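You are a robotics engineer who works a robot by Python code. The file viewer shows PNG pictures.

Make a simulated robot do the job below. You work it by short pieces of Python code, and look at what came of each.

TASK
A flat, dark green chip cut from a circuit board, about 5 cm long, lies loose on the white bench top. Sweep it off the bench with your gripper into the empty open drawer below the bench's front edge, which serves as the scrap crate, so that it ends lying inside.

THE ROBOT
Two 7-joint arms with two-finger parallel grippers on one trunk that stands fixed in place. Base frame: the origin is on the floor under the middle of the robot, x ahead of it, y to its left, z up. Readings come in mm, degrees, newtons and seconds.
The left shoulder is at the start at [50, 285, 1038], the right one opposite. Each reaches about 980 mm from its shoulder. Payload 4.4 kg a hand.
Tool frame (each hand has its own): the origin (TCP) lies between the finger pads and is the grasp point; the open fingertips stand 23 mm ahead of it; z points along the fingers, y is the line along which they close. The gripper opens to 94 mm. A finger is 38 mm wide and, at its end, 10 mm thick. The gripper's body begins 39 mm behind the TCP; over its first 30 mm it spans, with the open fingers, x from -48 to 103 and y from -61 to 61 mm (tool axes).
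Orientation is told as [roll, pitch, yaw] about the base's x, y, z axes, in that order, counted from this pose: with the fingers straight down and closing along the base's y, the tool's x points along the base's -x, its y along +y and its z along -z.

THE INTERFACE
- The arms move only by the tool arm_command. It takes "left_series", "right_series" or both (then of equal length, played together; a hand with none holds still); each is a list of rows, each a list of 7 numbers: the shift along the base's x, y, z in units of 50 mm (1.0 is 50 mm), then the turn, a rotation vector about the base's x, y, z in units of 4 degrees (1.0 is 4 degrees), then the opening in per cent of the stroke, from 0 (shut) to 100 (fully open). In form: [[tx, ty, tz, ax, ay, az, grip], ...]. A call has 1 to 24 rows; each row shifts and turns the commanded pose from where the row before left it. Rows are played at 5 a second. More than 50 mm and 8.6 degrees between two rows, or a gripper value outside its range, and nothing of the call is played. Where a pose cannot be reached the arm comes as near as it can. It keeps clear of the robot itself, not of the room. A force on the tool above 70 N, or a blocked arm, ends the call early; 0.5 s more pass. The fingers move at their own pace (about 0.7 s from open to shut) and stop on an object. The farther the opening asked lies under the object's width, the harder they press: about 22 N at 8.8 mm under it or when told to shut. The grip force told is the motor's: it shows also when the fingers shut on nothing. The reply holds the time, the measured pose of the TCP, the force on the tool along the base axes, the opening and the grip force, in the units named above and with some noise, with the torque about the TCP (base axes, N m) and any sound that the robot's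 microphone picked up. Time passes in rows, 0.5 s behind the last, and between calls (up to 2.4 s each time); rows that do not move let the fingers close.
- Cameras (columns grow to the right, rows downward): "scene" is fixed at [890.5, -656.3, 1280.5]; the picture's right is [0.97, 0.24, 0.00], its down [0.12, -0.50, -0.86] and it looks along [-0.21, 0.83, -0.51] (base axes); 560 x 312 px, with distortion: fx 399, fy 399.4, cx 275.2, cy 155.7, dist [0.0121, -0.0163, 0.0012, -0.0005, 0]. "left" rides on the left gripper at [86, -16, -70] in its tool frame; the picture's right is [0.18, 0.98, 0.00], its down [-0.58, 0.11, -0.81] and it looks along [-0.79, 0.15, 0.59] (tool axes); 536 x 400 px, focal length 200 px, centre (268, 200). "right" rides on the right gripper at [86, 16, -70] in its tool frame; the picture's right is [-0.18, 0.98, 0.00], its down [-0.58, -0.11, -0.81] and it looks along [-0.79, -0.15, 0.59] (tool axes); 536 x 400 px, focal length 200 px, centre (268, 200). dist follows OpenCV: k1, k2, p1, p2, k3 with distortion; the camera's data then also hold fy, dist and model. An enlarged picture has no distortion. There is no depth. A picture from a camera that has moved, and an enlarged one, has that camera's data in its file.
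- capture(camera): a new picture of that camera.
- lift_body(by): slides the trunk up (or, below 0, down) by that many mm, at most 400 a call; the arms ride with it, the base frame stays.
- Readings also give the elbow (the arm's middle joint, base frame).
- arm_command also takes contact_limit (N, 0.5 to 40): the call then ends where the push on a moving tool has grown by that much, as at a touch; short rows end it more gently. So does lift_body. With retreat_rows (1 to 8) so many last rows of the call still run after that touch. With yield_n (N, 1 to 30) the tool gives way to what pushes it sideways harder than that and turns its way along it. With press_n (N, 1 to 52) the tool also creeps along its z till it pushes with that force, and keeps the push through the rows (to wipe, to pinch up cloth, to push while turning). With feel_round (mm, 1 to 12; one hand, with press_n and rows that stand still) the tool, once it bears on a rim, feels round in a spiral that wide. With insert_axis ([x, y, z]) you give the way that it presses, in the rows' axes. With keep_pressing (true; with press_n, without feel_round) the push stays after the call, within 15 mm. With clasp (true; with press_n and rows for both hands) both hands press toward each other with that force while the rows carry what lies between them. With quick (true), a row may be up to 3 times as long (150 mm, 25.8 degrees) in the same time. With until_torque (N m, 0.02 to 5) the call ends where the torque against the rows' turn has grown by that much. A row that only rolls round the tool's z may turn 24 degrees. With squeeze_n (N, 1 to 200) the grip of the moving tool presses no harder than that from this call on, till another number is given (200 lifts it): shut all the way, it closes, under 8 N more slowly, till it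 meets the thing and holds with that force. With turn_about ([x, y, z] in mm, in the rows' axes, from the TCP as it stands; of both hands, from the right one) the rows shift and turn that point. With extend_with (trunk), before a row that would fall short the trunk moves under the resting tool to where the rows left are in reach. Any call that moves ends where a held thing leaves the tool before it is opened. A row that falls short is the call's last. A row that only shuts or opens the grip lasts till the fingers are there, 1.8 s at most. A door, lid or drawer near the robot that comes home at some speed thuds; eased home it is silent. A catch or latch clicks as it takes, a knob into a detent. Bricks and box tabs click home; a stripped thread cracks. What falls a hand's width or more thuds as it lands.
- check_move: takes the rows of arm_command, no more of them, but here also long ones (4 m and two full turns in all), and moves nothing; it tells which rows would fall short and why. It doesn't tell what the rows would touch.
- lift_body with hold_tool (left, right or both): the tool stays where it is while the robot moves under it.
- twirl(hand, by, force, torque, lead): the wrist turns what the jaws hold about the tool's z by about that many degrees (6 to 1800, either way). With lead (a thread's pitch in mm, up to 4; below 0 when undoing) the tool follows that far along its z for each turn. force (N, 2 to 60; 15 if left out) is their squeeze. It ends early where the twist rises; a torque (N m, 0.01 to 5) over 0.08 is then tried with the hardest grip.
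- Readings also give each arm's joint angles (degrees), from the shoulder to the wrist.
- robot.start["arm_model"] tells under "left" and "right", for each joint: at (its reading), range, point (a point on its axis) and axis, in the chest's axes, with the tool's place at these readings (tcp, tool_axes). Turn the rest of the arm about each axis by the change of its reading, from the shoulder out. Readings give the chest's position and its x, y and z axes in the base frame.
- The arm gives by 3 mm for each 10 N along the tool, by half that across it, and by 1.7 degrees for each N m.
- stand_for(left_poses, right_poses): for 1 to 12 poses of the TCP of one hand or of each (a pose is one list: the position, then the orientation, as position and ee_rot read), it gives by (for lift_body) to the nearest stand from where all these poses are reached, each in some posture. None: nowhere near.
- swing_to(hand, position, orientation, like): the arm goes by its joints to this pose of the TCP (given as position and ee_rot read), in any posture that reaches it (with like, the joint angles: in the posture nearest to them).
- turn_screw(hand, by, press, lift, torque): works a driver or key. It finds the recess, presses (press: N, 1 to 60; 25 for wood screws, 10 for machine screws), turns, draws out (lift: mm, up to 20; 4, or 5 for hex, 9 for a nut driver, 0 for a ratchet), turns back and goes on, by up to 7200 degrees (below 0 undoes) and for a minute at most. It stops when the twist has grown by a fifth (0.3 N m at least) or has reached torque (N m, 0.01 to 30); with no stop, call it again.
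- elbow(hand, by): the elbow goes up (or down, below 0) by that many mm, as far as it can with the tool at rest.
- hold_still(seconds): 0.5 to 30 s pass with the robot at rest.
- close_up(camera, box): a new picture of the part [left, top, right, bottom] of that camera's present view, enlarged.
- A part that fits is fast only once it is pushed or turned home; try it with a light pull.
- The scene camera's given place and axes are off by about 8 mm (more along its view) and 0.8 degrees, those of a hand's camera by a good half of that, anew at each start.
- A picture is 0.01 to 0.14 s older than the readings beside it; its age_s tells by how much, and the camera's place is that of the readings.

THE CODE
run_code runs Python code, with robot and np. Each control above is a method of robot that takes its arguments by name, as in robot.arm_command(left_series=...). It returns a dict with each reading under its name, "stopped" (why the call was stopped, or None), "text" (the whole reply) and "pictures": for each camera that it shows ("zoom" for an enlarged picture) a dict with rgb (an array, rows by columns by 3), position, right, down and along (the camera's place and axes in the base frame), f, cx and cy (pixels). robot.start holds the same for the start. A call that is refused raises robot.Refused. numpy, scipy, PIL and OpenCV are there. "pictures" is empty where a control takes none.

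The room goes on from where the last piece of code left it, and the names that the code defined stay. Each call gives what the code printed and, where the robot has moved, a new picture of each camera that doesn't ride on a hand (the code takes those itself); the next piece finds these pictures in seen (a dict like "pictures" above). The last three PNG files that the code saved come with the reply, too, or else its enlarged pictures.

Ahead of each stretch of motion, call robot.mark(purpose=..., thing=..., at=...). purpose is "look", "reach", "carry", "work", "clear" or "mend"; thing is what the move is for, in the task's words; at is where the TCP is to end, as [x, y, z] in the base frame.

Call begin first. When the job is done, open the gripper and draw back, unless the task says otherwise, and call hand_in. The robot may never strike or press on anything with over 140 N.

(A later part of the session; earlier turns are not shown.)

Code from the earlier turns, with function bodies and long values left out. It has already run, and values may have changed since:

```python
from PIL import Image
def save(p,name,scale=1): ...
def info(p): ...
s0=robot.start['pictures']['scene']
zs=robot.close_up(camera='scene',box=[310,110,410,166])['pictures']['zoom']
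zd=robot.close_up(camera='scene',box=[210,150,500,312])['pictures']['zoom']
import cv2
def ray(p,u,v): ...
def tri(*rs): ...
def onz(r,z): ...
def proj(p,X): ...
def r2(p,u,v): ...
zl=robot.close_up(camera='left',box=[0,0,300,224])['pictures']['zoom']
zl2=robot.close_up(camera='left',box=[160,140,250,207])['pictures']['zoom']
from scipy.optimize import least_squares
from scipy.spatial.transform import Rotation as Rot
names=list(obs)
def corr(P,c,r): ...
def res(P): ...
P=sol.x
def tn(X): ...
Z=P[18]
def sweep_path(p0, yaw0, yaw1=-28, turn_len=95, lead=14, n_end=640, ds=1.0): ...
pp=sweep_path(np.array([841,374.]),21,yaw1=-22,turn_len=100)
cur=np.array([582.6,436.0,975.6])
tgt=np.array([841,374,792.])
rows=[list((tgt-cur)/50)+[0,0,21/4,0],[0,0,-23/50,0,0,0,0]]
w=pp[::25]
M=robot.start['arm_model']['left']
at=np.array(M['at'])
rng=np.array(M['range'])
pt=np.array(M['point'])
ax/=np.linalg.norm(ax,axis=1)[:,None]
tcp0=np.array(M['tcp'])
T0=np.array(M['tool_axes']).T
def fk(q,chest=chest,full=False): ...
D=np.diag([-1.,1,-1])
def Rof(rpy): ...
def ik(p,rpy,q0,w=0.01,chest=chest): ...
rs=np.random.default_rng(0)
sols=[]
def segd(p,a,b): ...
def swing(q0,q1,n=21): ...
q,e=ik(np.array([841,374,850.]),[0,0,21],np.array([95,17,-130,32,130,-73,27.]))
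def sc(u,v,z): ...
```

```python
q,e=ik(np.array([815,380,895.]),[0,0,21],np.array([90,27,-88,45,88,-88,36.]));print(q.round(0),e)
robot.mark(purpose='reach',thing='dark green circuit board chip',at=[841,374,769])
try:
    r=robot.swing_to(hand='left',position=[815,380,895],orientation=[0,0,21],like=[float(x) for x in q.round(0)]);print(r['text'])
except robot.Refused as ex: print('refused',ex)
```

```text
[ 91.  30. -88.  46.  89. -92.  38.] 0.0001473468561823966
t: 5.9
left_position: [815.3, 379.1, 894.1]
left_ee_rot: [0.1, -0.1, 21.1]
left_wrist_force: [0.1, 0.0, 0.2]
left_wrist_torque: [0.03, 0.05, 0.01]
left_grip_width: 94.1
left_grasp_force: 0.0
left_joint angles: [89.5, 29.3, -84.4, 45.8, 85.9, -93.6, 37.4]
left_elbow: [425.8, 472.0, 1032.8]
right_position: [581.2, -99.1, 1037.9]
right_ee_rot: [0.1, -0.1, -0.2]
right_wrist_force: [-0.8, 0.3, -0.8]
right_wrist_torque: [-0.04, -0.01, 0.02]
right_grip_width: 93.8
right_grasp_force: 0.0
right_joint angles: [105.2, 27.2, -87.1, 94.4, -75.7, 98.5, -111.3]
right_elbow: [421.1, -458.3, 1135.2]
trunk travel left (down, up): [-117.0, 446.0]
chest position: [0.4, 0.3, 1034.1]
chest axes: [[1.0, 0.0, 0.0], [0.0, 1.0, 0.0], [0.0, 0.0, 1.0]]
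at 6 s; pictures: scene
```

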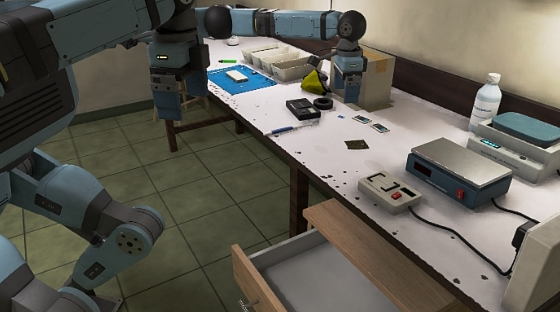

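```python
l1=robot.capture(camera='left')['pictures']['left']; save(l1,'l1.png',2); print(info(l1))
XX=dict(zip(names,P[19:].reshape(-1,3)))
for n in ('cA','cB','cC','cD'): print(n,proj(l1,XX[n]))
c=proj(l1,(XX['cA']+XX['cC'])/2)
zl3=robot.close_up(camera='left',box=[int(c[0]-60),max(0,int(c[1]-45)),int(c[0]+60),max(0,int(c[1]-45))+90])['pictures']['zoom']; save(zl3,'zl3.png',2)
for n in ('cA','cB','cC','cD'): print(n,proj(zl3,XX[n])*2)
cur=np.array([815,380,895.]);tgt=np.array([841,374,792.])
rows=[list((tgt-cur)/50)+[0,0,0,0],[0,0,-23/50,0,0,0,0]]
for a,b in zip(w[:-1],w[1:]): rows.append([(b[0]-a[0])/50,(b[1]-a[1])/50,0,0,0,(b[2]-a[2])/4,0])
print(robot.check_move(left_series=[[float(x) for x in r] for r in rows])['text'])
```

```text
{'position': array([742.5, 334.7, 963.6]), 'right': array([-0.5236,  0.8519,  0.0023]), 'down': array([0.5034, 0.3072, 0.8076]), 'along': array([ 0.6873,  0.4241, -0.5897]), 'f': 200.5, 'cx': 268.0, 'cy': 200.0, 'age_s': 0.068}
cA [230.05077086  58.25485444]
cB [228.58955026 113.95105574]
cC [183.35140823 107.01925074]
cD [177.27780107  43.61836488]
cA [767.4398702  171.11746913]
cB [754.44994706 666.24419828]
cC [352.29301759 604.62200756]
cD [298.3000131   41.00236193]
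every row is in reach
at 6 s; pictures: scene, l1.png, zl3.png
```

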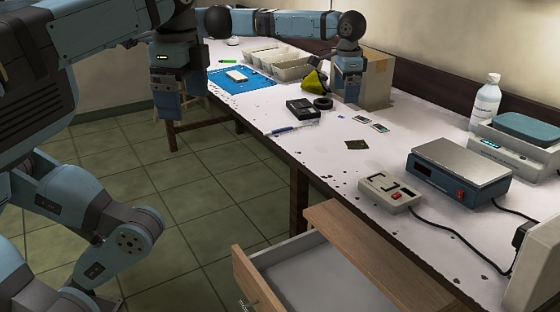

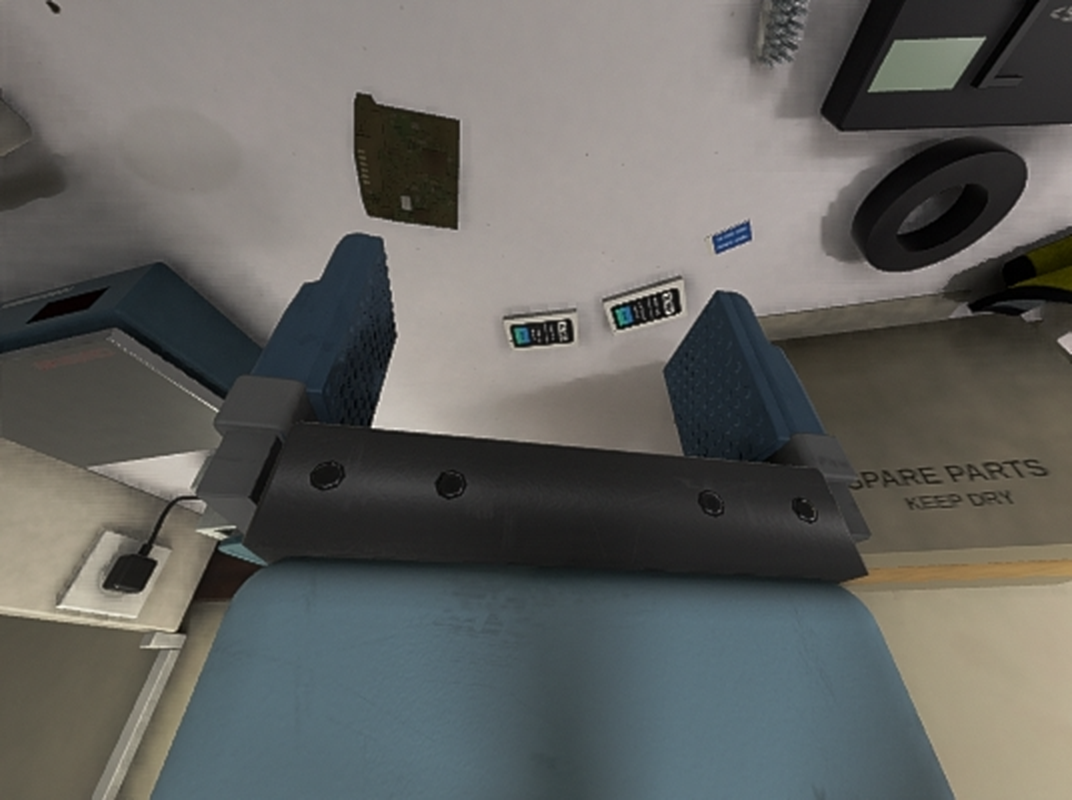

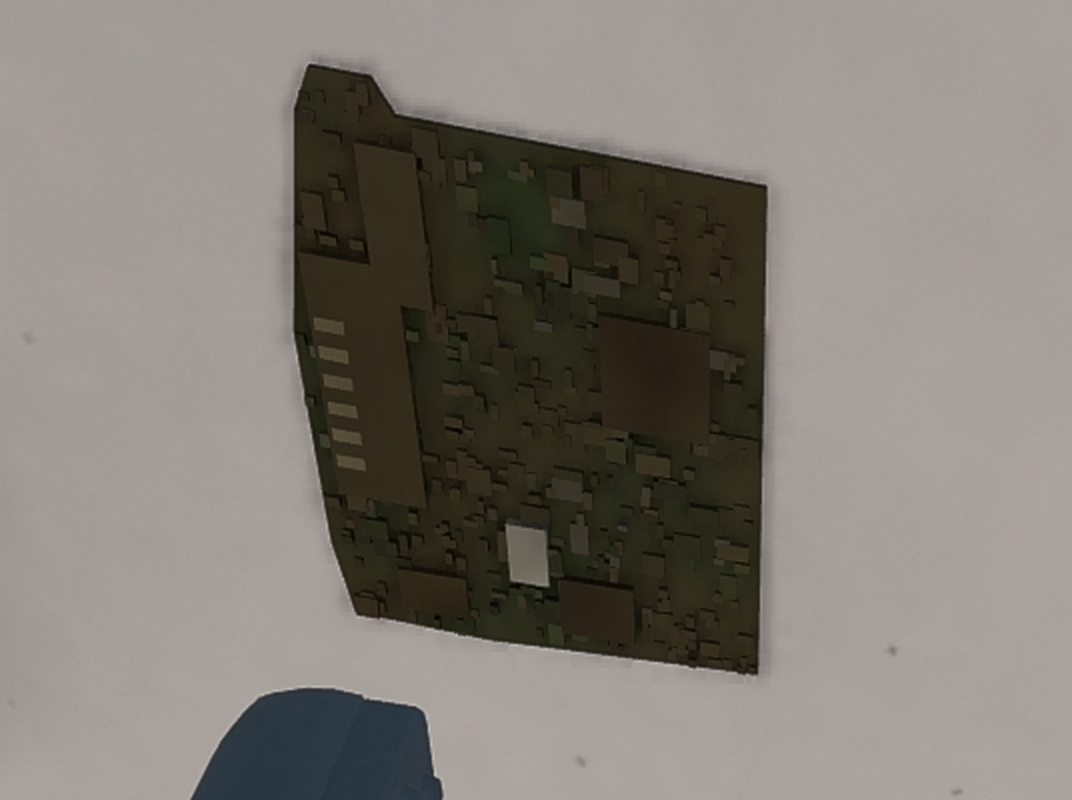

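```python
print(tri(r2(zl3,767,186),r2(zl2,532,379)),tri(r2(zl3,758,674),r2(zl2,657,578)),tri(r2(zl3,357,614),r2(zl2,421,611)))
print(tri(r2(l1,731,237),r2(zl,1008,615)))
for z in (743,746):
    poly=np.array([onz(r2(zl3,*p),z) for p in [(767,186),(758,674),(357,614),(295,330),(297,105),(310,66),(371,76),(396,115)]])
    m=cv2.moments(poly[:,:2].astype(np.float32));print(poly[:3],m['m10']/m['m00'],m['m01']/m['m00'],np.degrees(np.arctan2(*(poly[1]-poly[0])[[1,0]])))
print('tester corner',onz(r2(l1,32,138),746),'warmer corner',onz(r2(l1,162,263),746))
```

```text
(array([825.2, 344.3, 744.7]), [0.6, 0.6]) (array([877.6, 365. , 745. ]), [0.5, 0.5]) (array([896.1, 318.3, 745.6]), [0.6, 0.6])
(array([797.8, 507. , 742.4]), [0.6, 0.6])
[[825.6 343.8 743. ]
 [878.5 364.8 743. ]
 [897.7 317.6 743. ]] 861.6602008928396 330.4360672855449 21.65186129868278
[[824.5 343.7 746. ]
 [876.6 364.4 746. ]
 [895.6 317.8 746. ]] 860.0452709731163 330.48177947418856 21.668560947809855
tester corner [939.8 170.  746. ] warmer corner [993.9 215.3 746. ]
at 6 s; pictures: none, as the robot has not moved
```

```python
def Rb(rpy): return Rot.from_euler('xyz',rpy,degrees=True)
def rows_for(poses,grip):
    out=[]
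    for i,(a,b) in enumerate(zip(poses[:-1],poses[1:])):
        a=np.array(a,float);b=np.array(b,float)
        rv=np.degrees((Rb(b[3:])*Rb(a[3:]).inv()).as_rotvec())/4
        out.append([float(x) for x in np.r_[(b[:3]-a[:3])/50,rv,grip if np.isscalar(grip) else grip[i]]])
    return out
def ease(a,b,n):
    a=np.array(a,float);b=np.array(b,float);s=np.linspace(0,1,n+1);s=3*s**2-2*s**3
    return [a+(b-a)*x for x in s]
def show(r): print({k:r[k] for k in ('t','stopped','left_position','left_ee_rot','left_wrist_force','left_wrist_torque','left_grip_width','left_joint angles','chest position')})
robot.mark(purpose='reach',thing='dark green circuit board chip',at=[844,374,767])
r=robot.arm_command(left_series=rows_for(ease([815,380,895,0,0,21],[844,374,777,1.5,0,21],6),0));show(r)
if r['stopped'] is None:
    r=robot.arm_command(left_series=[[0,0,-2/50,0,0,0,0]]*9,contact_limit=2.5);show(r)
l2=robot.capture(camera='left')['pictures']['left']; save(l2,'l2.png',2)
zs2=robot.close_up(camera='scene',box=[310,110,410,166])['pictures']['zoom']; save(zs2,'zs2.png',2)
```

```text
{'t': 7.6, 'stopped': None, 'left_position': [843.3, 374.0, 777.4], 'left_ee_rot': [1.6, 0.1, 21.0], 'left_wrist_force': [-0.7, 0.6, -0.5], 'left_wrist_torque': [-0.02, 0.0, 0.0], 'left_grip_width': 0.0, 'left_joint angles': [81.7, 19.3, -85.3, 27.3, 83.4, -84.8, 29.1], 'chest position': [-0.7, 0.5, 1040.1]}
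{'t': 8.6, 'stopped': "stopped in row 3 (left hand): the force on the tool changed by as much as was asked; the commanded pose now lies on the row's line, as far along as the tool got", 'left_position': [843.9, 375.1, 775.6], 'left_ee_rot': [1.5, 0.1, 21.0], 'left_wrist_force': [0.2, 0.1, 0.9], 'left_wrist_torque': [-0.01, -0.01, -0.02], 'left_grip_width': 0.0, 'left_joint angles': [81.6, 19.3, -85.2, 27.2, 83.2, -84.7, 29.1], 'chest position': [-0.6, 0.5, 1040.0]}
at 9 s; pictures: scene, l2.png, zs2.png
```

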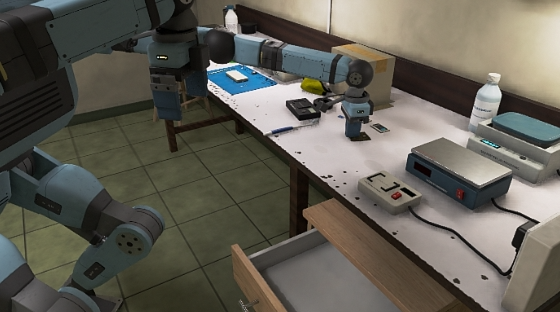

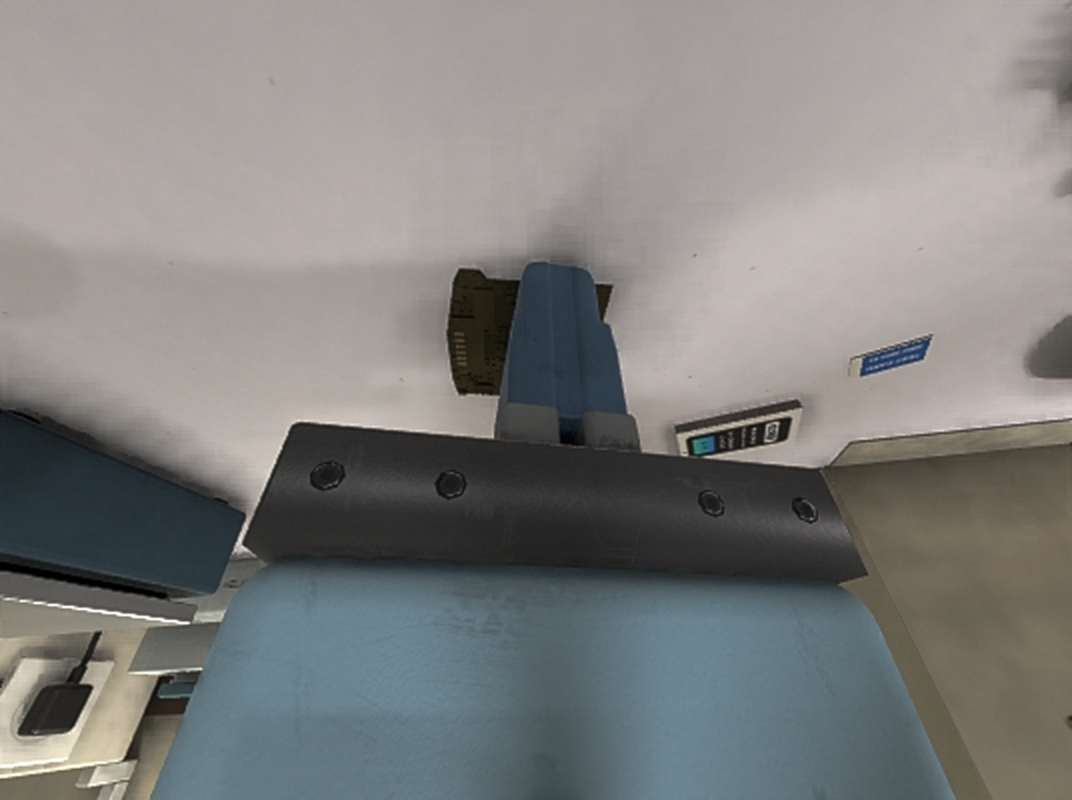

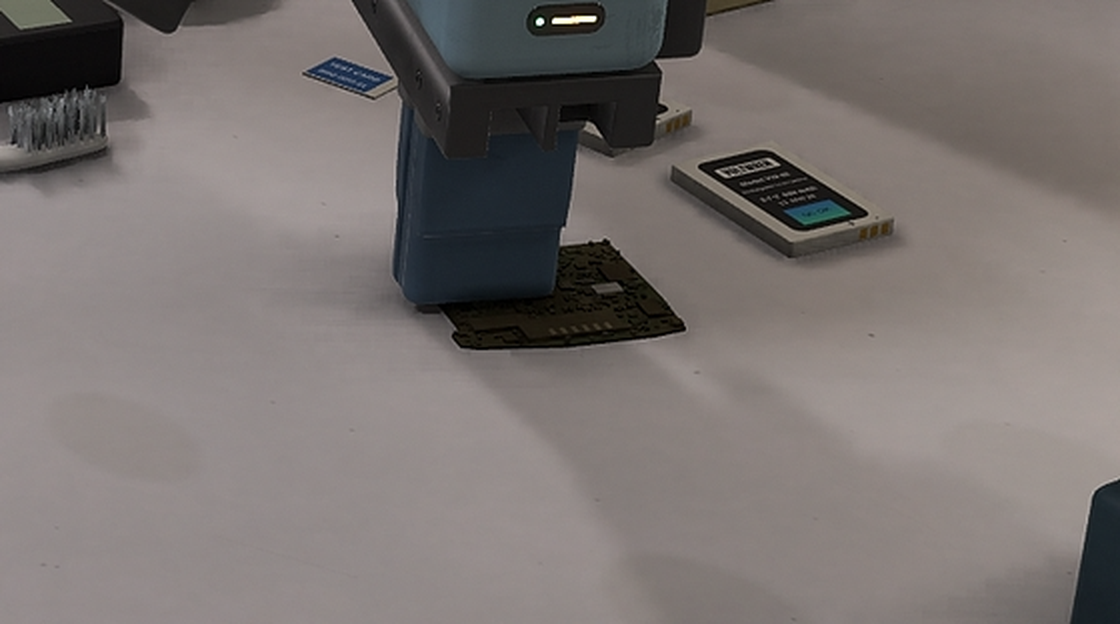

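```python
print(r['text'])
zl4=robot.close_up(camera='left',box=[205,115,325,205])['pictures']['zoom']; save(zl4,'zl4.png',2)
zs3=robot.close_up(camera='scene',box=[310,110,410,166])['pictures']['zoom']; save(zs3,'zs3.png',2)
for z in (746,750):
    print(z,'before',[onz(corr(P,'s',r2(zs,*p)),z) for p in [(600,331),(664,428),(424,436)]])
    print(z,'now',[onz(corr(P,'s',r2(zs2,*p)),z) for p in [(608,242),(686,330),(456,346)]])
    print(z,'hand',[onz(r2(l2,*p),z) for p in [(613,285),(458,393),(458,269)]])
print('sim',tri(r2(l2,896,356),r2(l1,731,237)),tri(r2(l2,896,356),r2(l1,731,237),r2(zl,1008,615)))
```

```text
t: 8.6
left_position: [843.9, 375.1, 775.6]
left_ee_rot: [1.5, 0.1, 21.0]
left_wrist_force: [0.2, 0.1, 0.9]
left_wrist_torque: [-0.01, -0.01, -0.02]
left_grip_width: 0.0
left_grasp_force: 16.4
left_joint angles: [81.6, 19.3, -85.2, 27.2, 83.2, -84.7, 29.1]
left_elbow: [446.4, 405.5, 982.3]
right_position: [581.1, -99.2, 1037.8]
right_ee_rot: [0.1, 0.0, -0.2]
right_wrist_force: [-0.8, -0.2, -0.2]
right_wrist_torque: [0.02, -0.01, 0.04]
right_grip_width: 93.8
right_grasp_force: 0.0
right_joint angles: [104.9, 27.3, -87.3, 94.6, -75.9, 98.3, -111.3]
right_elbow: [419.8, -461.3, 1140.1]
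left joints allow a turn about the tool's z of: [200.0, -140.0]
trunk travel left (down, up): [-118.0, 445.0]
chest position: [-0.6, 0.5, 1040.0]
chest axes: [[1.0, 0.0, 0.0001], [0.0, 1.0, 0.0], [-0.0001, 0.0, 1.0]]
stopped in row 3 (left hand): the force on the tool changed by as much as was asked; the commanded pose now lies on the row's line, as far along as the tool got
746 before [array([875.1, 365.8, 746. ]), array([893.6, 318.4, 746. ]), array([837. , 300.3, 746. ])]
746 now [array([873.8, 417.1, 746. ]), array([896.3, 371.6, 746. ]), array([840.3, 348.9, 746. ])]
746 hand [array([824.8, 391.2, 746. ]), array([898.6, 371.8, 746. ]), array([843.3, 348.7, 746. ])]
750 before [array([875.2, 358.1, 750. ]), array([893.6, 311. , 750. ]), array([837.4, 293. , 750. ])]
750 now [array([873.9, 409. , 750. ]), array([896.2, 363.9, 750. ]), array([840.6, 341.4, 750. ])]
750 hand [array([822.7, 388.7, 750. ]), array([893.5, 370.1, 750. ]), array([840.4, 347.8, 750. ])]
sim (array([795.2, 501. , 749. ]), [0.6, 0.6]) (array([796. , 506. , 745.1]), [1.1, 1.7, 0.8])
at 9 s; pictures: zl4.png, zs3.png
```

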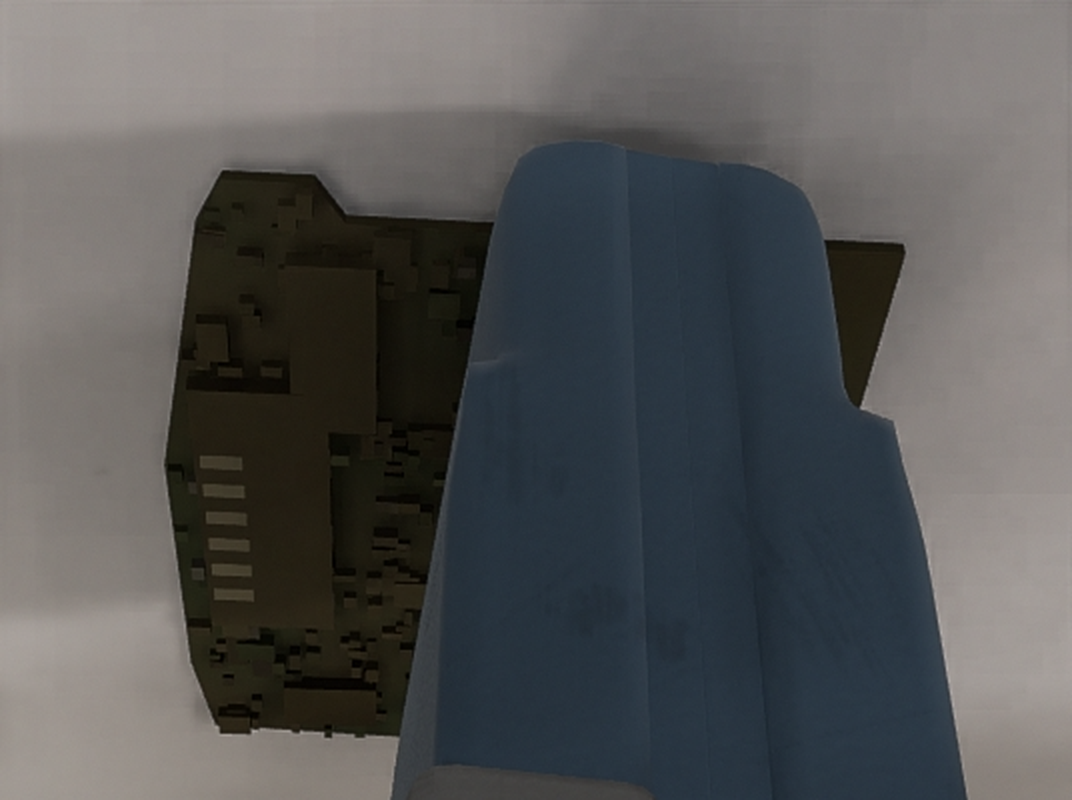

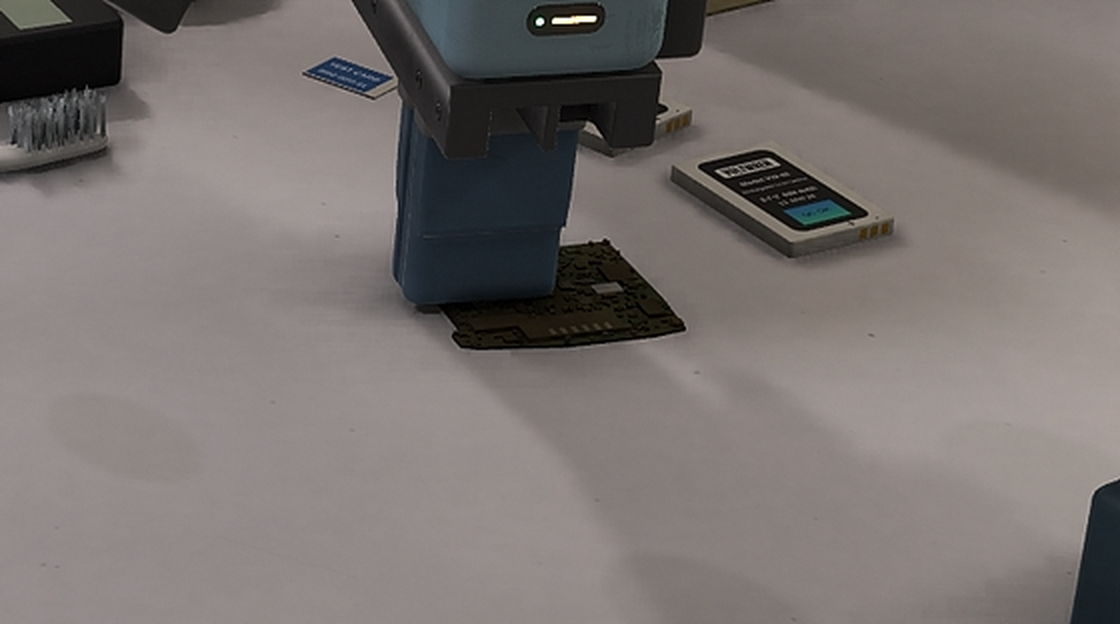

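```python
A,C,Dd=[onz(r2(zl4,*p),750) for p in [(904,248),(217,725),(222,174)]]
old=np.array([onz(r2(zl3,*p),750) for p in [(767,186),(758,674),(357,614),(295,330),(297,105),(310,66),(371,76),(396,115)]])[:,:2]
def fit(src,dst):
    a=src-src.mean(0);b=dst-dst.mean(0);th=np.arctan2((a[:,0]*b[:,1]-a[:,1]*b[:,0]).sum(),(a*b).sum())
    R=np.array([[np.cos(th),-np.sin(th)],[np.sin(th),np.cos(th)]]);return (old-src.mean(0))@R.T+dst.mean(0),np.degrees(th)
new,th=fit(old[[0,2,5]],np.array([A,C,Dd])[:,:2])
e=new[1]-new[0];yaw0=float(np.degrees(np.arctan2(e[1],e[0])));mid=(new[0]+new[1])/2
st=mid+21*np.array([-np.sin(np.radians(yaw0)),np.cos(np.radians(yaw0))])
print(new.round(1),th,yaw0,mid,st)
a=np.array([844,374,775.5,1.5,0,21]);b=np.r_[st,778,1.5,0,yaw0]
poses=[a]
for s,z in ((0,782),(.2,787),(.6,788),(.92,784),(1,778)):
    p=a+(b-a)*s;p[2]=z;poses.append(p)
rows=rows_for(poses,0);ck=robot.check_move(left_series=rows)['text'];print(ck)
if 'every row' in ck and np.linalg.norm(st-[839,419])<8:
    robot.mark(purpose='mend',thing='dark green circuit board chip',at=[float(st[0]),float(st[1]),773])
    r=robot.arm_command(left_series=rows);show(r)
    l3=robot.capture(camera='left')['pictures']['left']; save(l3,'l3.png',2)
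    zs4=robot.close_up(camera='scene',box=[310,110,410,166])['pictures']['zoom']; save(zs4,'zs4.png',2)
```

```text
[[822.5 389.3]
 [871.5 414.2]
 [894.3 370.3]
 [865.8 354.3]
 [844.4 348.1]
 [840.3 348.1]
 [837.5 353.2]
 [839.3 356.3]] 5.242520852909651 27.00525617739064 [846.99022224 401.74474519] [837.45470528 420.45500751]
every row is in reach
{'t': 10.0, 'stopped': None, 'left_position': [836.9, 421.3, 778.3], 'left_ee_rot': [1.4, 0.1, 27.1], 'left_wrist_force': [0.2, 0.5, -0.1], 'left_wrist_torque': [-0.02, -0.01, 0.01], 'left_grip_width': 0.0, 'left_joint angles': [81.4, 22.7, -83.6, 27.3, 82.4, -85.2, 31.7], 'chest position': [-0.4, 0.6, 1040.0]}
at 10 s; pictures: scene, l3.png, zs4.png
```

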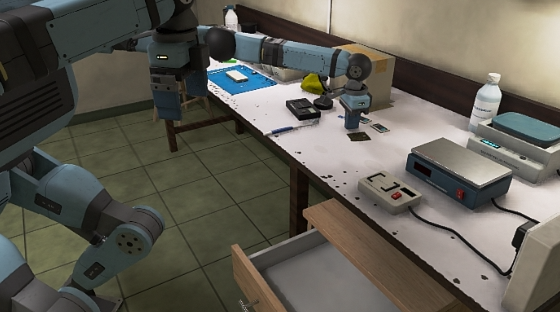

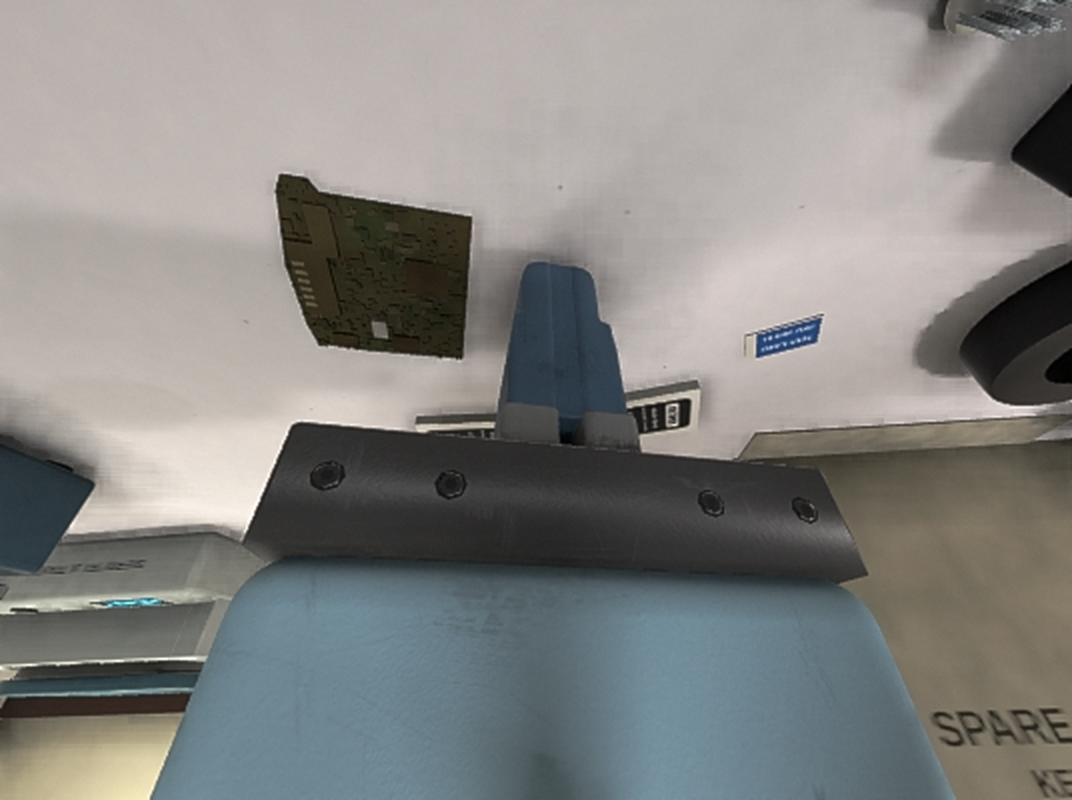

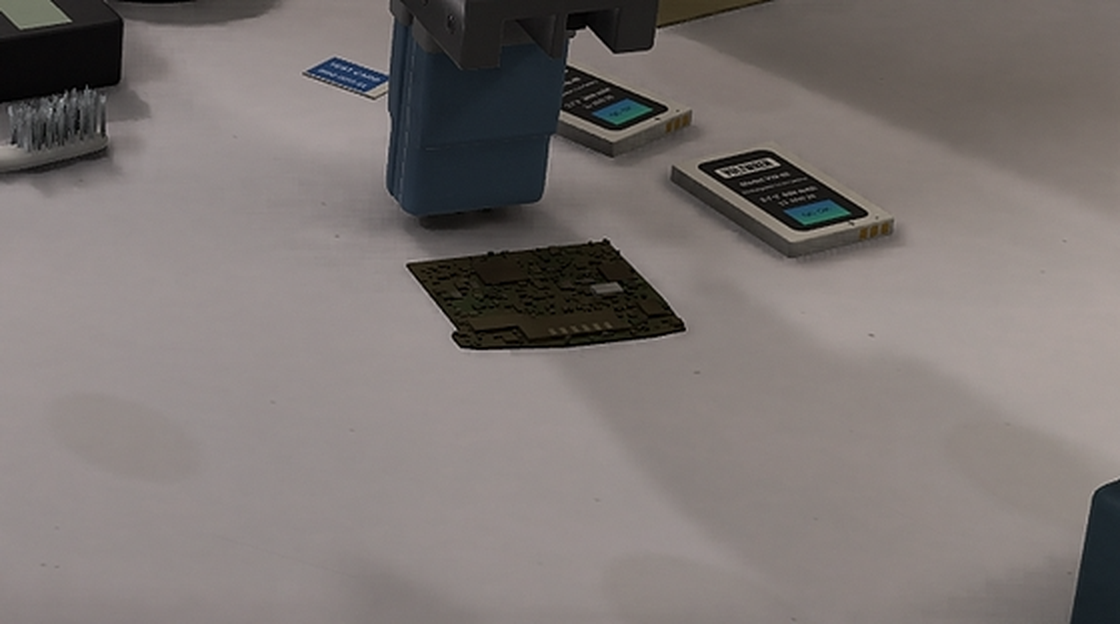

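```python
robot.mark(purpose='reach',thing='dark green circuit board chip',at=[float(st[0]),float(st[1]),773])
r=robot.arm_command(left_series=[[0,0,-1.5/50,0,0,0,0]]*9,contact_limit=2.5);show(r)
zc=r['left_position'][2]
l4=robot.capture(camera='left')['pictures']['left']; save(l4,'l4.png',2)
zs5=robot.close_up(camera='scene',box=[310,110,410,166])['pictures']['zoom']; save(zs5,'zs5.png',2)
pp=sweep_path(st,yaw0,yaw1=-15,turn_len=90,lead=11)
for q in pp[::25]:
    h=np.radians(q[2]);c=q[:2]+35*np.array([np.sin(h),-np.cos(h)])
    print(q.round(1),tn(q),'chip',c.round(0),tn(c),'to tester corner',np.linalg.norm(c-[872,115]).round(0))
print(len(pp))
print(robot.check_move(left_series=rows_for([[q[0],q[1],0,1.5,0,q[2]] for q in pp[::14]],0))['text'])
print('edge at 750',[tn(onz(r2(zl,*p),750)) for p in [(768,3),(520,284),(265,570)]],[tn(onz(corr(P,'s',r2(zd,*p)),750)) for p in [(296,3),(425,110),(600,243)]])
print('tester',[onz(corr(P,'s',r2(zd,*p)),750) for p in [(570,152)]],tri(corr(P,'s',r2(zd,668,81)),corr(P,'l',r2(zl,352,632))))
```

```text
{'t': 11.5, 'stopped': "stopped in row 5 (left hand): the force on the tool changed by as much as was asked; the commanded pose now lies on the row's line, as far along as the tool got", 'left_position': [838.4, 420.6, 773.8], 'left_ee_rot': [1.5, 0.0, 27.0], 'left_wrist_force': [-0.7, 0.7, 0.7], 'left_wrist_torque': [0.04, 0.0, 0.0], 'left_grip_width': 0.0, 'left_joint angles': [81.0, 22.5, -83.5, 27.0, 82.2, -84.8, 31.6], 'chest position': [-0.5, 0.5, 1040.0]}
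[837.5 420.5  27. ] [294.9 889.5] chip [853. 389.] [328.2 878.7] to tester corner 275.0
[848.  397.8  20.5] [318.3 881. ] chip [860. 365.] [350.2 866.4] to tester corner 250.0
[854.2 373.7   8.8] [339.8 868.2] chip [860. 339.] [368.1 847.6] to tester corner 224.0
[855.4 348.7  -2.9] [358.3 851.5] chip [854. 314.] [381.8 825.5] to tester corner 200.0
[851.6 324.1 -14.5] [373.  831.3] chip [843. 290.] [390.7 801.1] to tester corner 178.0
[845.1 299.9 -15. ] [385.5 809.6] chip [836. 266.] [403.  779.3] to tester corner 155.0
[838.6 275.8 -15. ] [398. 788.] chip [830. 242.] [415.5 757.7] to tester corner 134.0
[832.1 251.6 -15. ] [410.5 766.3] chip [823. 218.] [428. 736.] to tester corner 114.0
[825.7 227.5 -15. ] [423.  744.7] chip [817. 194.] [440.5 714.4] to tester corner 96.0
[819.2 203.3 -15. ] [435.5 723. ] chip [810. 170.] [453.  692.7] to tester corner 82.0
[812.7 179.2 -15. ] [448.  701.4] chip [804. 145.] [465.5 671.1] to tester corner 75.0
[806.3 155.  -15. ] [460.5 679.7] chip [797. 121.] [478.  649.4] to tester corner 75.0
[799.8 130.9 -15. ] [473.  658.1] chip [791.  97.] [490.5 627.8] to tester corner 83.0
322
every row is in reach
edge at 750 [array([127.2, 656. ]), array([262.8, 656.8]), array([519.3, 657.5])] [array([305.8, 653.4]), array([461.6, 651.1]), array([617.6, 655.8])]
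tester [array([877.6, 110.1, 750. ])] (array([903.8, 128.3, 769.3]), [34.1, 34.1])
at 12 s; pictures: scene, l4.png, zs5.png
```

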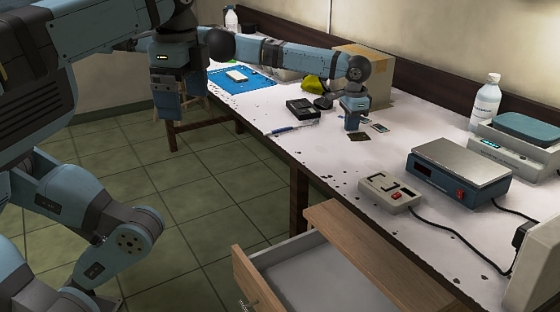

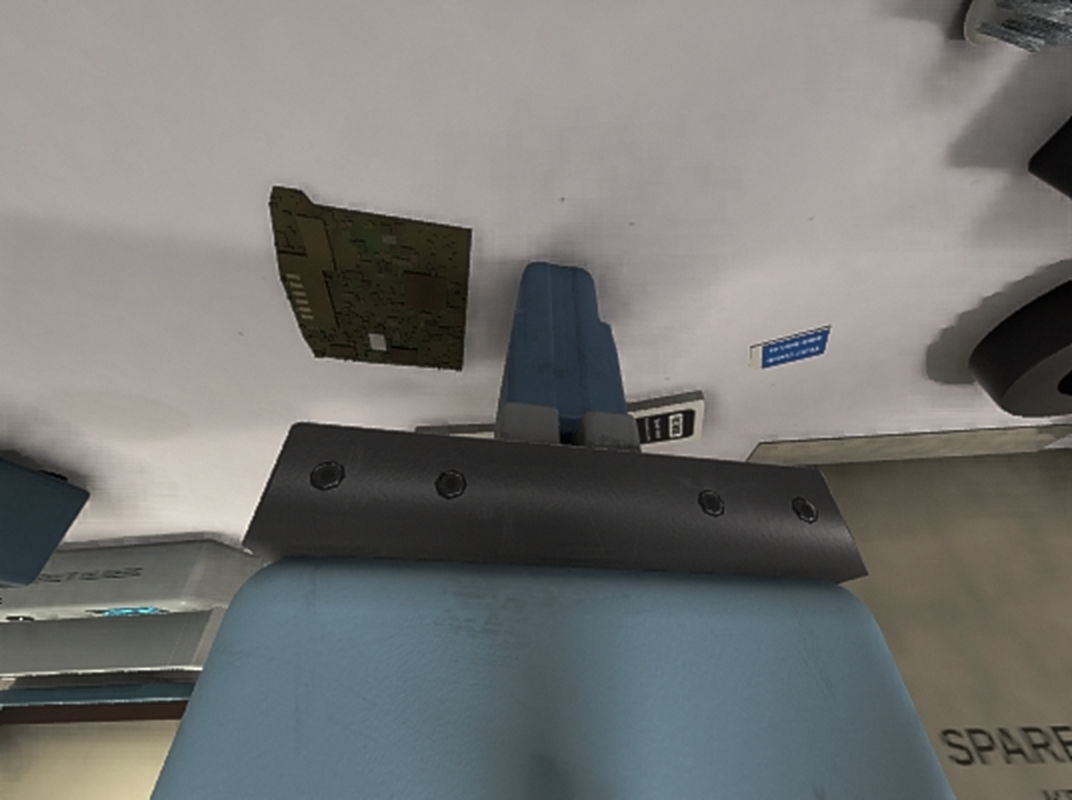

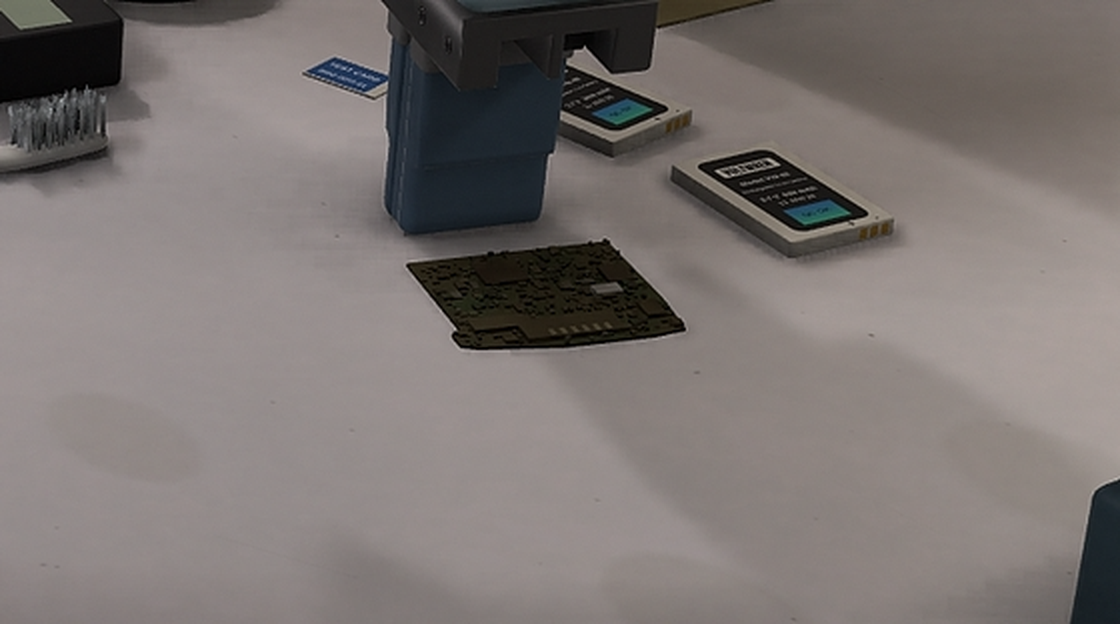

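```python
idx=[0,3,8,15,24,35,47,59,71,83,95,107,120,133,146,158,168,175]
poses=[[pp[i][0],pp[i][1],0,1.5,0,pp[i][2]] for i in idx]
robot.mark(purpose='work',thing='dark green circuit board chip',at=[float(pp[175][0]),float(pp[175][1]),773.5])
r=robot.arm_command(left_series=rows_for(poses,0),press_n=3);print(r['text'])
l5=robot.capture(camera='left')['pictures']['left']; save(l5,'l5.png',2)
zs6=robot.close_up(camera='scene',box=[250,130,450,242])['pictures']['zoom']; save(zs6,'zs6.png',2)
```

```text
t: 15.4
left_position: [830.8, 251.2, 774.3]
left_ee_rot: [1.8, -0.1, -15.2]
left_wrist_force: [0.5, 2.5, 3.1]
left_wrist_torque: [0.05, 0.03, -0.06]
left_grip_width: 0.0
left_grasp_force: 16.4
left_joint angles: [79.7, 15.6, -81.3, 38.1, 77.4, -85.9, 7.2]
left_elbow: [455.0, 378.1, 968.5]
right_position: [581.1, -99.1, 1037.9]
right_ee_rot: [0.1, -0.1, -0.2]
right_wrist_force: [0.0, 0.8, 0.6]
right_wrist_torque: [-0.02, 0.02, -0.03]
right_grip_width: 93.8
right_grasp_force: 0.0
right_joint angles: [104.9, 27.3, -87.3, 94.6, -75.9, 98.3, -111.2]
right_elbow: [419.8, -461.3, 1140.1]
left joints allow a turn about the tool's z of: [180.0, -160.0]
trunk travel left (down, up): [-118.0, 445.0]
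chest position: [-0.6, 0.5, 1040.0]
chest axes: [[1.0, 0.0, 0.0002], [0.0, 1.0, 0.0], [-0.0002, 0.0, 1.0]]
at 15 s; pictures: scene, l5.png, zs6.png
```

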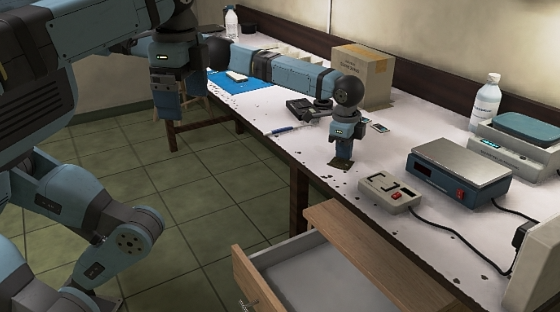

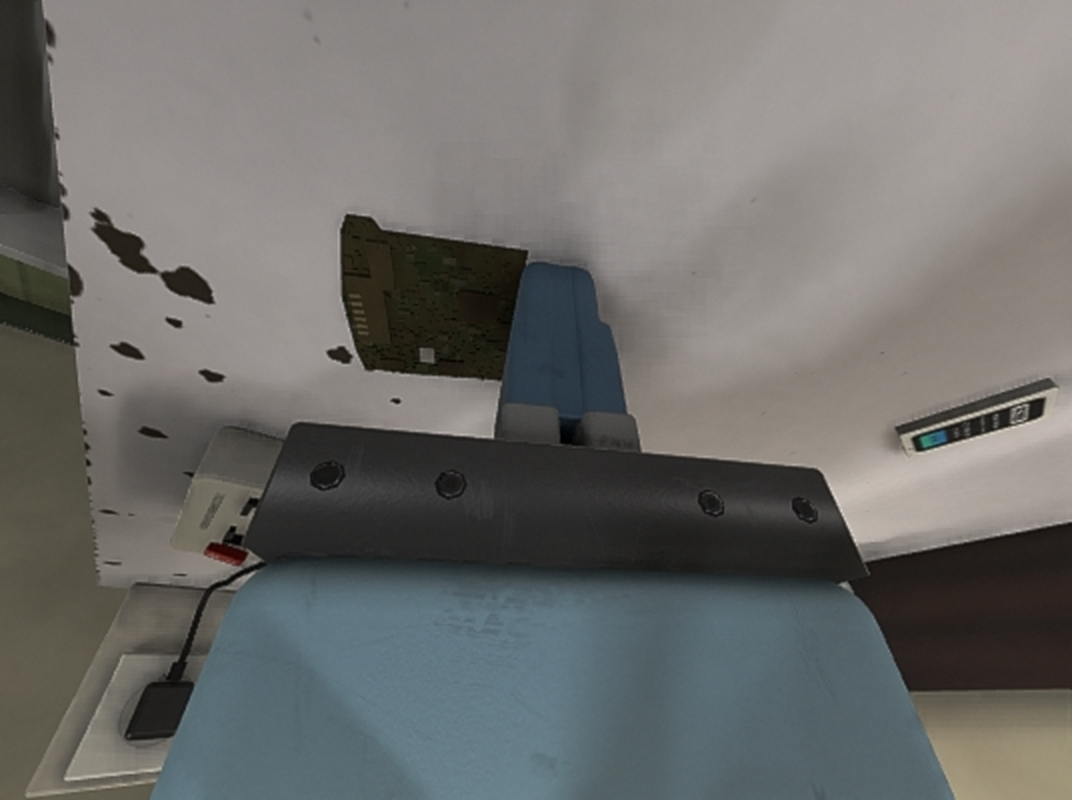

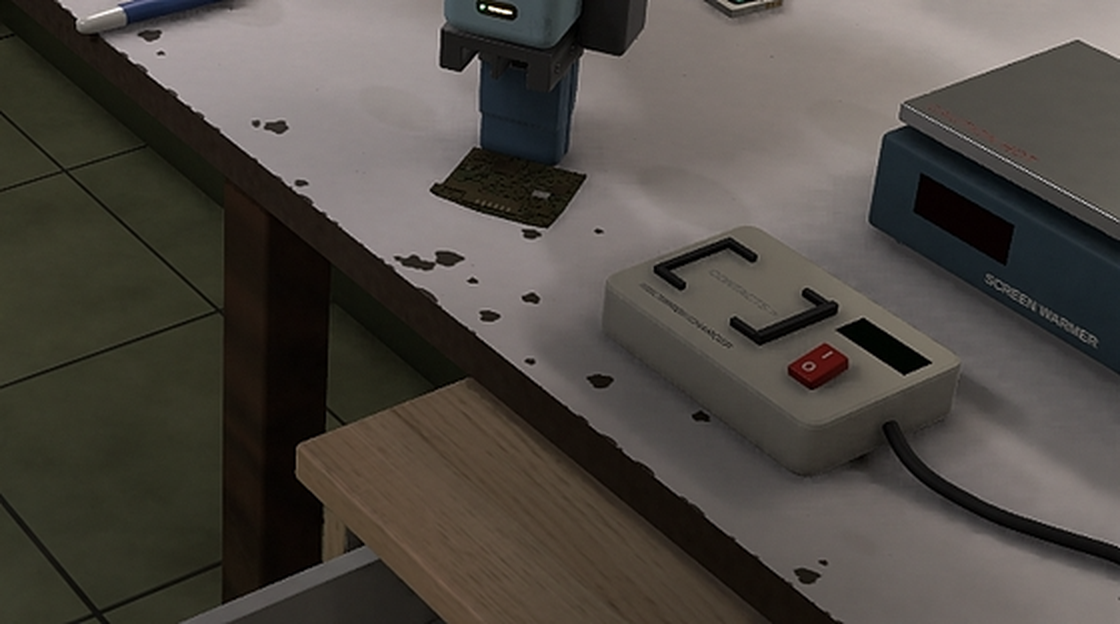

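```python
cs=np.array([onz(r2(l5,*p),751) for p in [(527,251),(365,369),(346,215)]]);new,th=fit(old[[0,2,5]],cs[:,:2])
m=cv2.moments(new.astype(np.float32));cc=np.array([m['m10'],m['m01']])/m['m00'];print('chip',cc,tn(cc))
print('edge',[tn(onz(r2(l5,*p),750)) for p in [(43,3),(62,230),(82,420)]])
d=np.array([np.sin(np.radians(-15)),-np.cos(np.radians(-15))])
steps=[6,14,22,30,34,16,6];end=pp[175][:2]+d*sum(steps)
rows=[[float(d[0]*s/50),float(d[1]*s/50),0,0,0,0,0] for s in steps]
if np.linalg.norm(cc-[823,218])<10:
    robot.mark(purpose='work',thing='dark green circuit board chip',at=[float(end[0]),float(end[1]),774])
    r=robot.arm_command(left_series=rows,press_n=3);print(r['text'])
    l6=robot.capture(camera='left')['pictures']['left']; save(l6,'l6.png',2)
    zr3=robot.close_up(camera='right',box=[220,0,460,190])['pictures']['zoom']; save(zr3,'zr3.png',2)
    zd2=robot.close_up(camera='scene',box=[210,150,500,312])['pictures']['zoom']; save(zd2,'zd2.png',2)
```

```text
chip [825.61230755 222.83613911] [426.2 741.4]
edge [array([406.1, 660.5]), array([456.6, 660.4]), array([559.1, 661.1])]
t: 17.1
left_position: [798.7, 127.8, 773.8]
left_ee_rot: [1.8, -0.1, -14.9]
left_wrist_force: [0.0, 2.3, 2.4]
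left_wrist_torque: [0.04, -0.04, 0.06]
left_grip_width: 0.0
left_grasp_force: 15.9
left_joint angles: [78.2, 9.8, -80.0, 45.7, 74.4, -88.0, 20.3]
left_elbow: [459.5, 338.5, 957.9]
right_position: [581.0, -99.2, 1038.0]
right_ee_rot: [0.1, -0.1, -0.2]
right_wrist_force: [-0.7, -0.1, -1.2]
right_wrist_torque: [0.02, 0.01, -0.01]
right_grip_width: 93.8
right_grasp_force: 0.0
right_joint angles: [104.9, 27.3, -87.3, 94.6, -75.9, 98.3, -111.2]
right_elbow: [419.8, -461.3, 1140.1]
left joints allow a turn about the tool's z of: [190.0, -150.0]
trunk travel left (down, up): [-118.0, 445.0]
chest position: [-0.7, 0.5, 1040.0]
chest axes: [[1.0, 0.0, 0.0003], [0.0, 1.0, 0.0001], [-0.0003, -0.0001, 1.0]]
heard: thud
at 17 s; pictures: scene, l6.png, zr3.png, zd2.png
```

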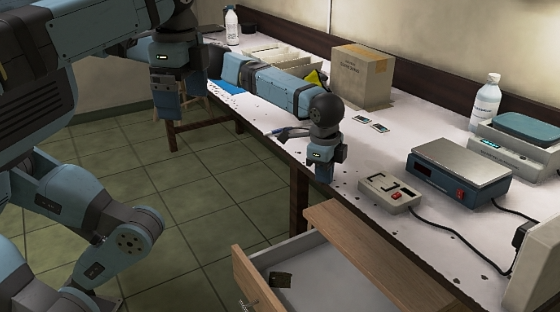

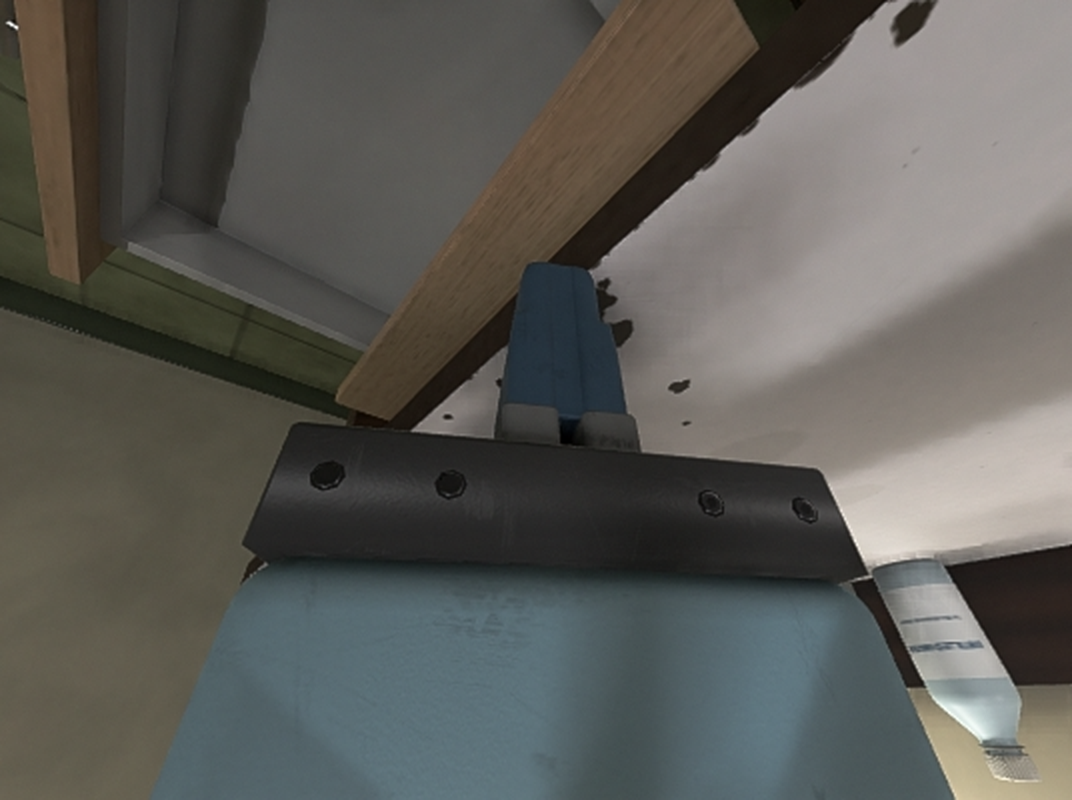

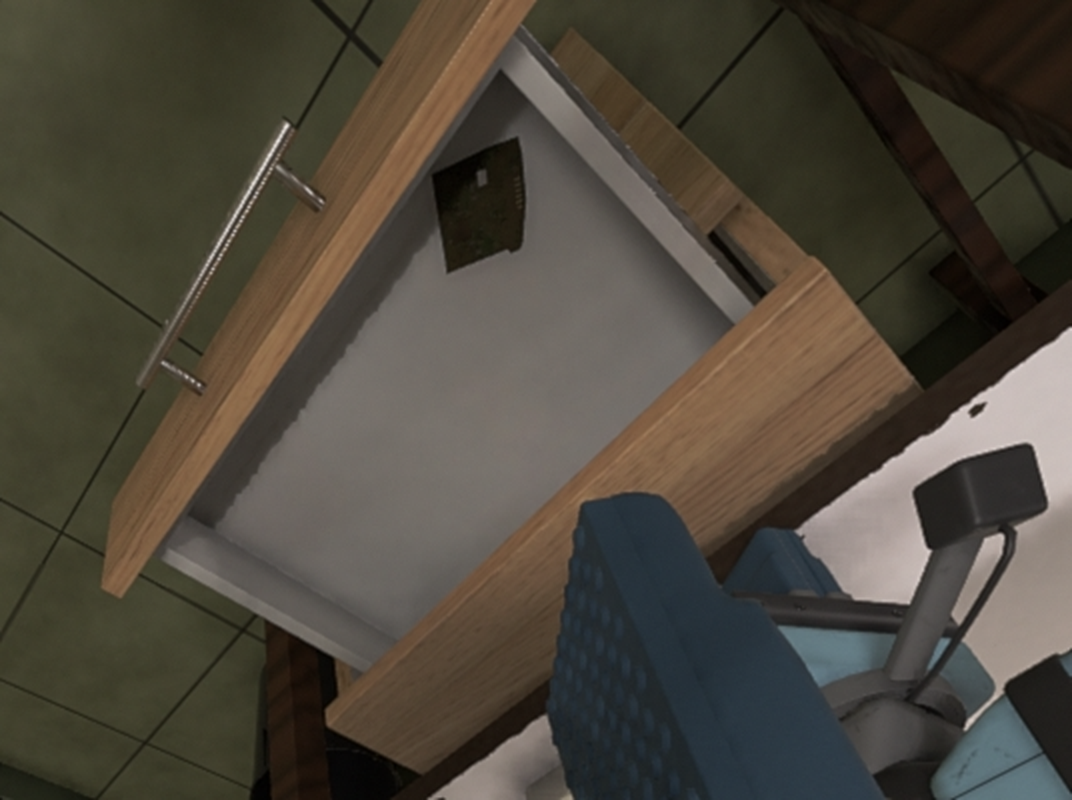

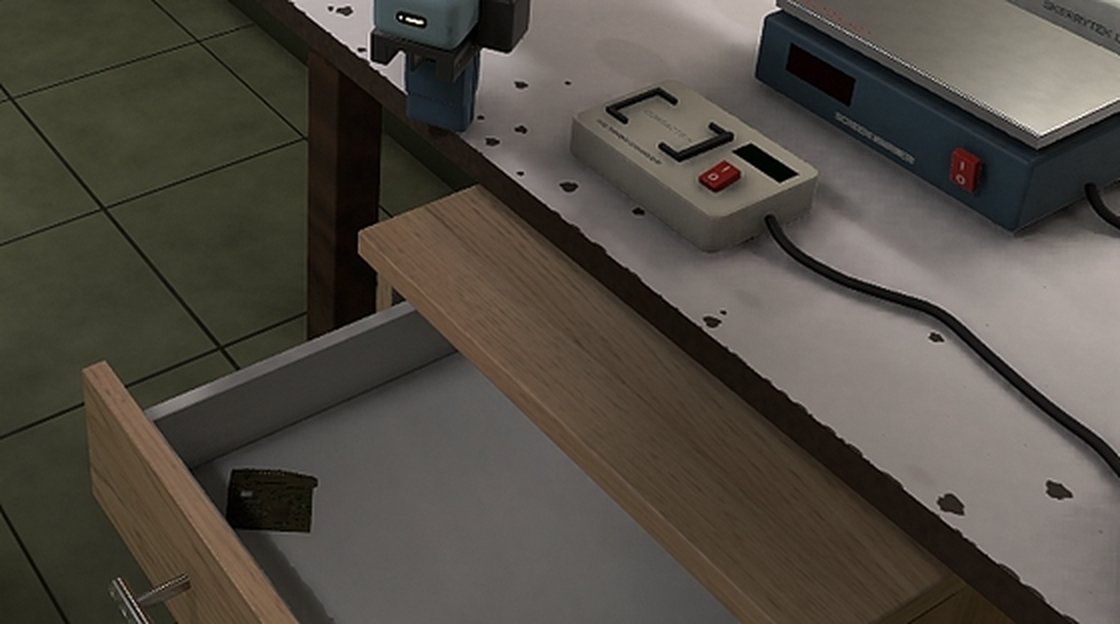

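```python
a=np.array([799,128,774,1.5,0,-15.]);b=np.array([745,150,910,0,0,-15.])
robot.mark(purpose='clear',thing='dark green circuit board chip',at=[745,150,910])
r=robot.arm_command(left_series=rows_for(ease(a,b,6),[0,100,100,100,100,100]));show(r)
s1=robot.capture(camera='scene')['pictures']['scene']
Image.fromarray(np.vstack([s0['rgb'],s1['rgb']])).resize((1120,1248),Image.LANCZOS).save('cmp.png')
zd3=robot.close_up(camera='scene',box=[210,150,500,312])['pictures']['zoom']; save(zd3,'zd3.png',2)
```

```text
{'t': 19.2, 'stopped': None, 'left_position': [745.0, 151.1, 908.6], 'left_ee_rot': [-0.1, -0.2, -15.0], 'left_wrist_force': [-0.1, 0.8, -0.4], 'left_wrist_torque': [-0.03, 0.03, 0.01], 'left_grip_width': 94.0, 'left_joint angles': [84.6, 20.5, -75.2, 66.5, 80.1, -99.5, 29.6], 'chest position': [-0.5, 0.5, 1040.0]}
at 19 s; pictures: scene, cmp.png, zd3.png
```

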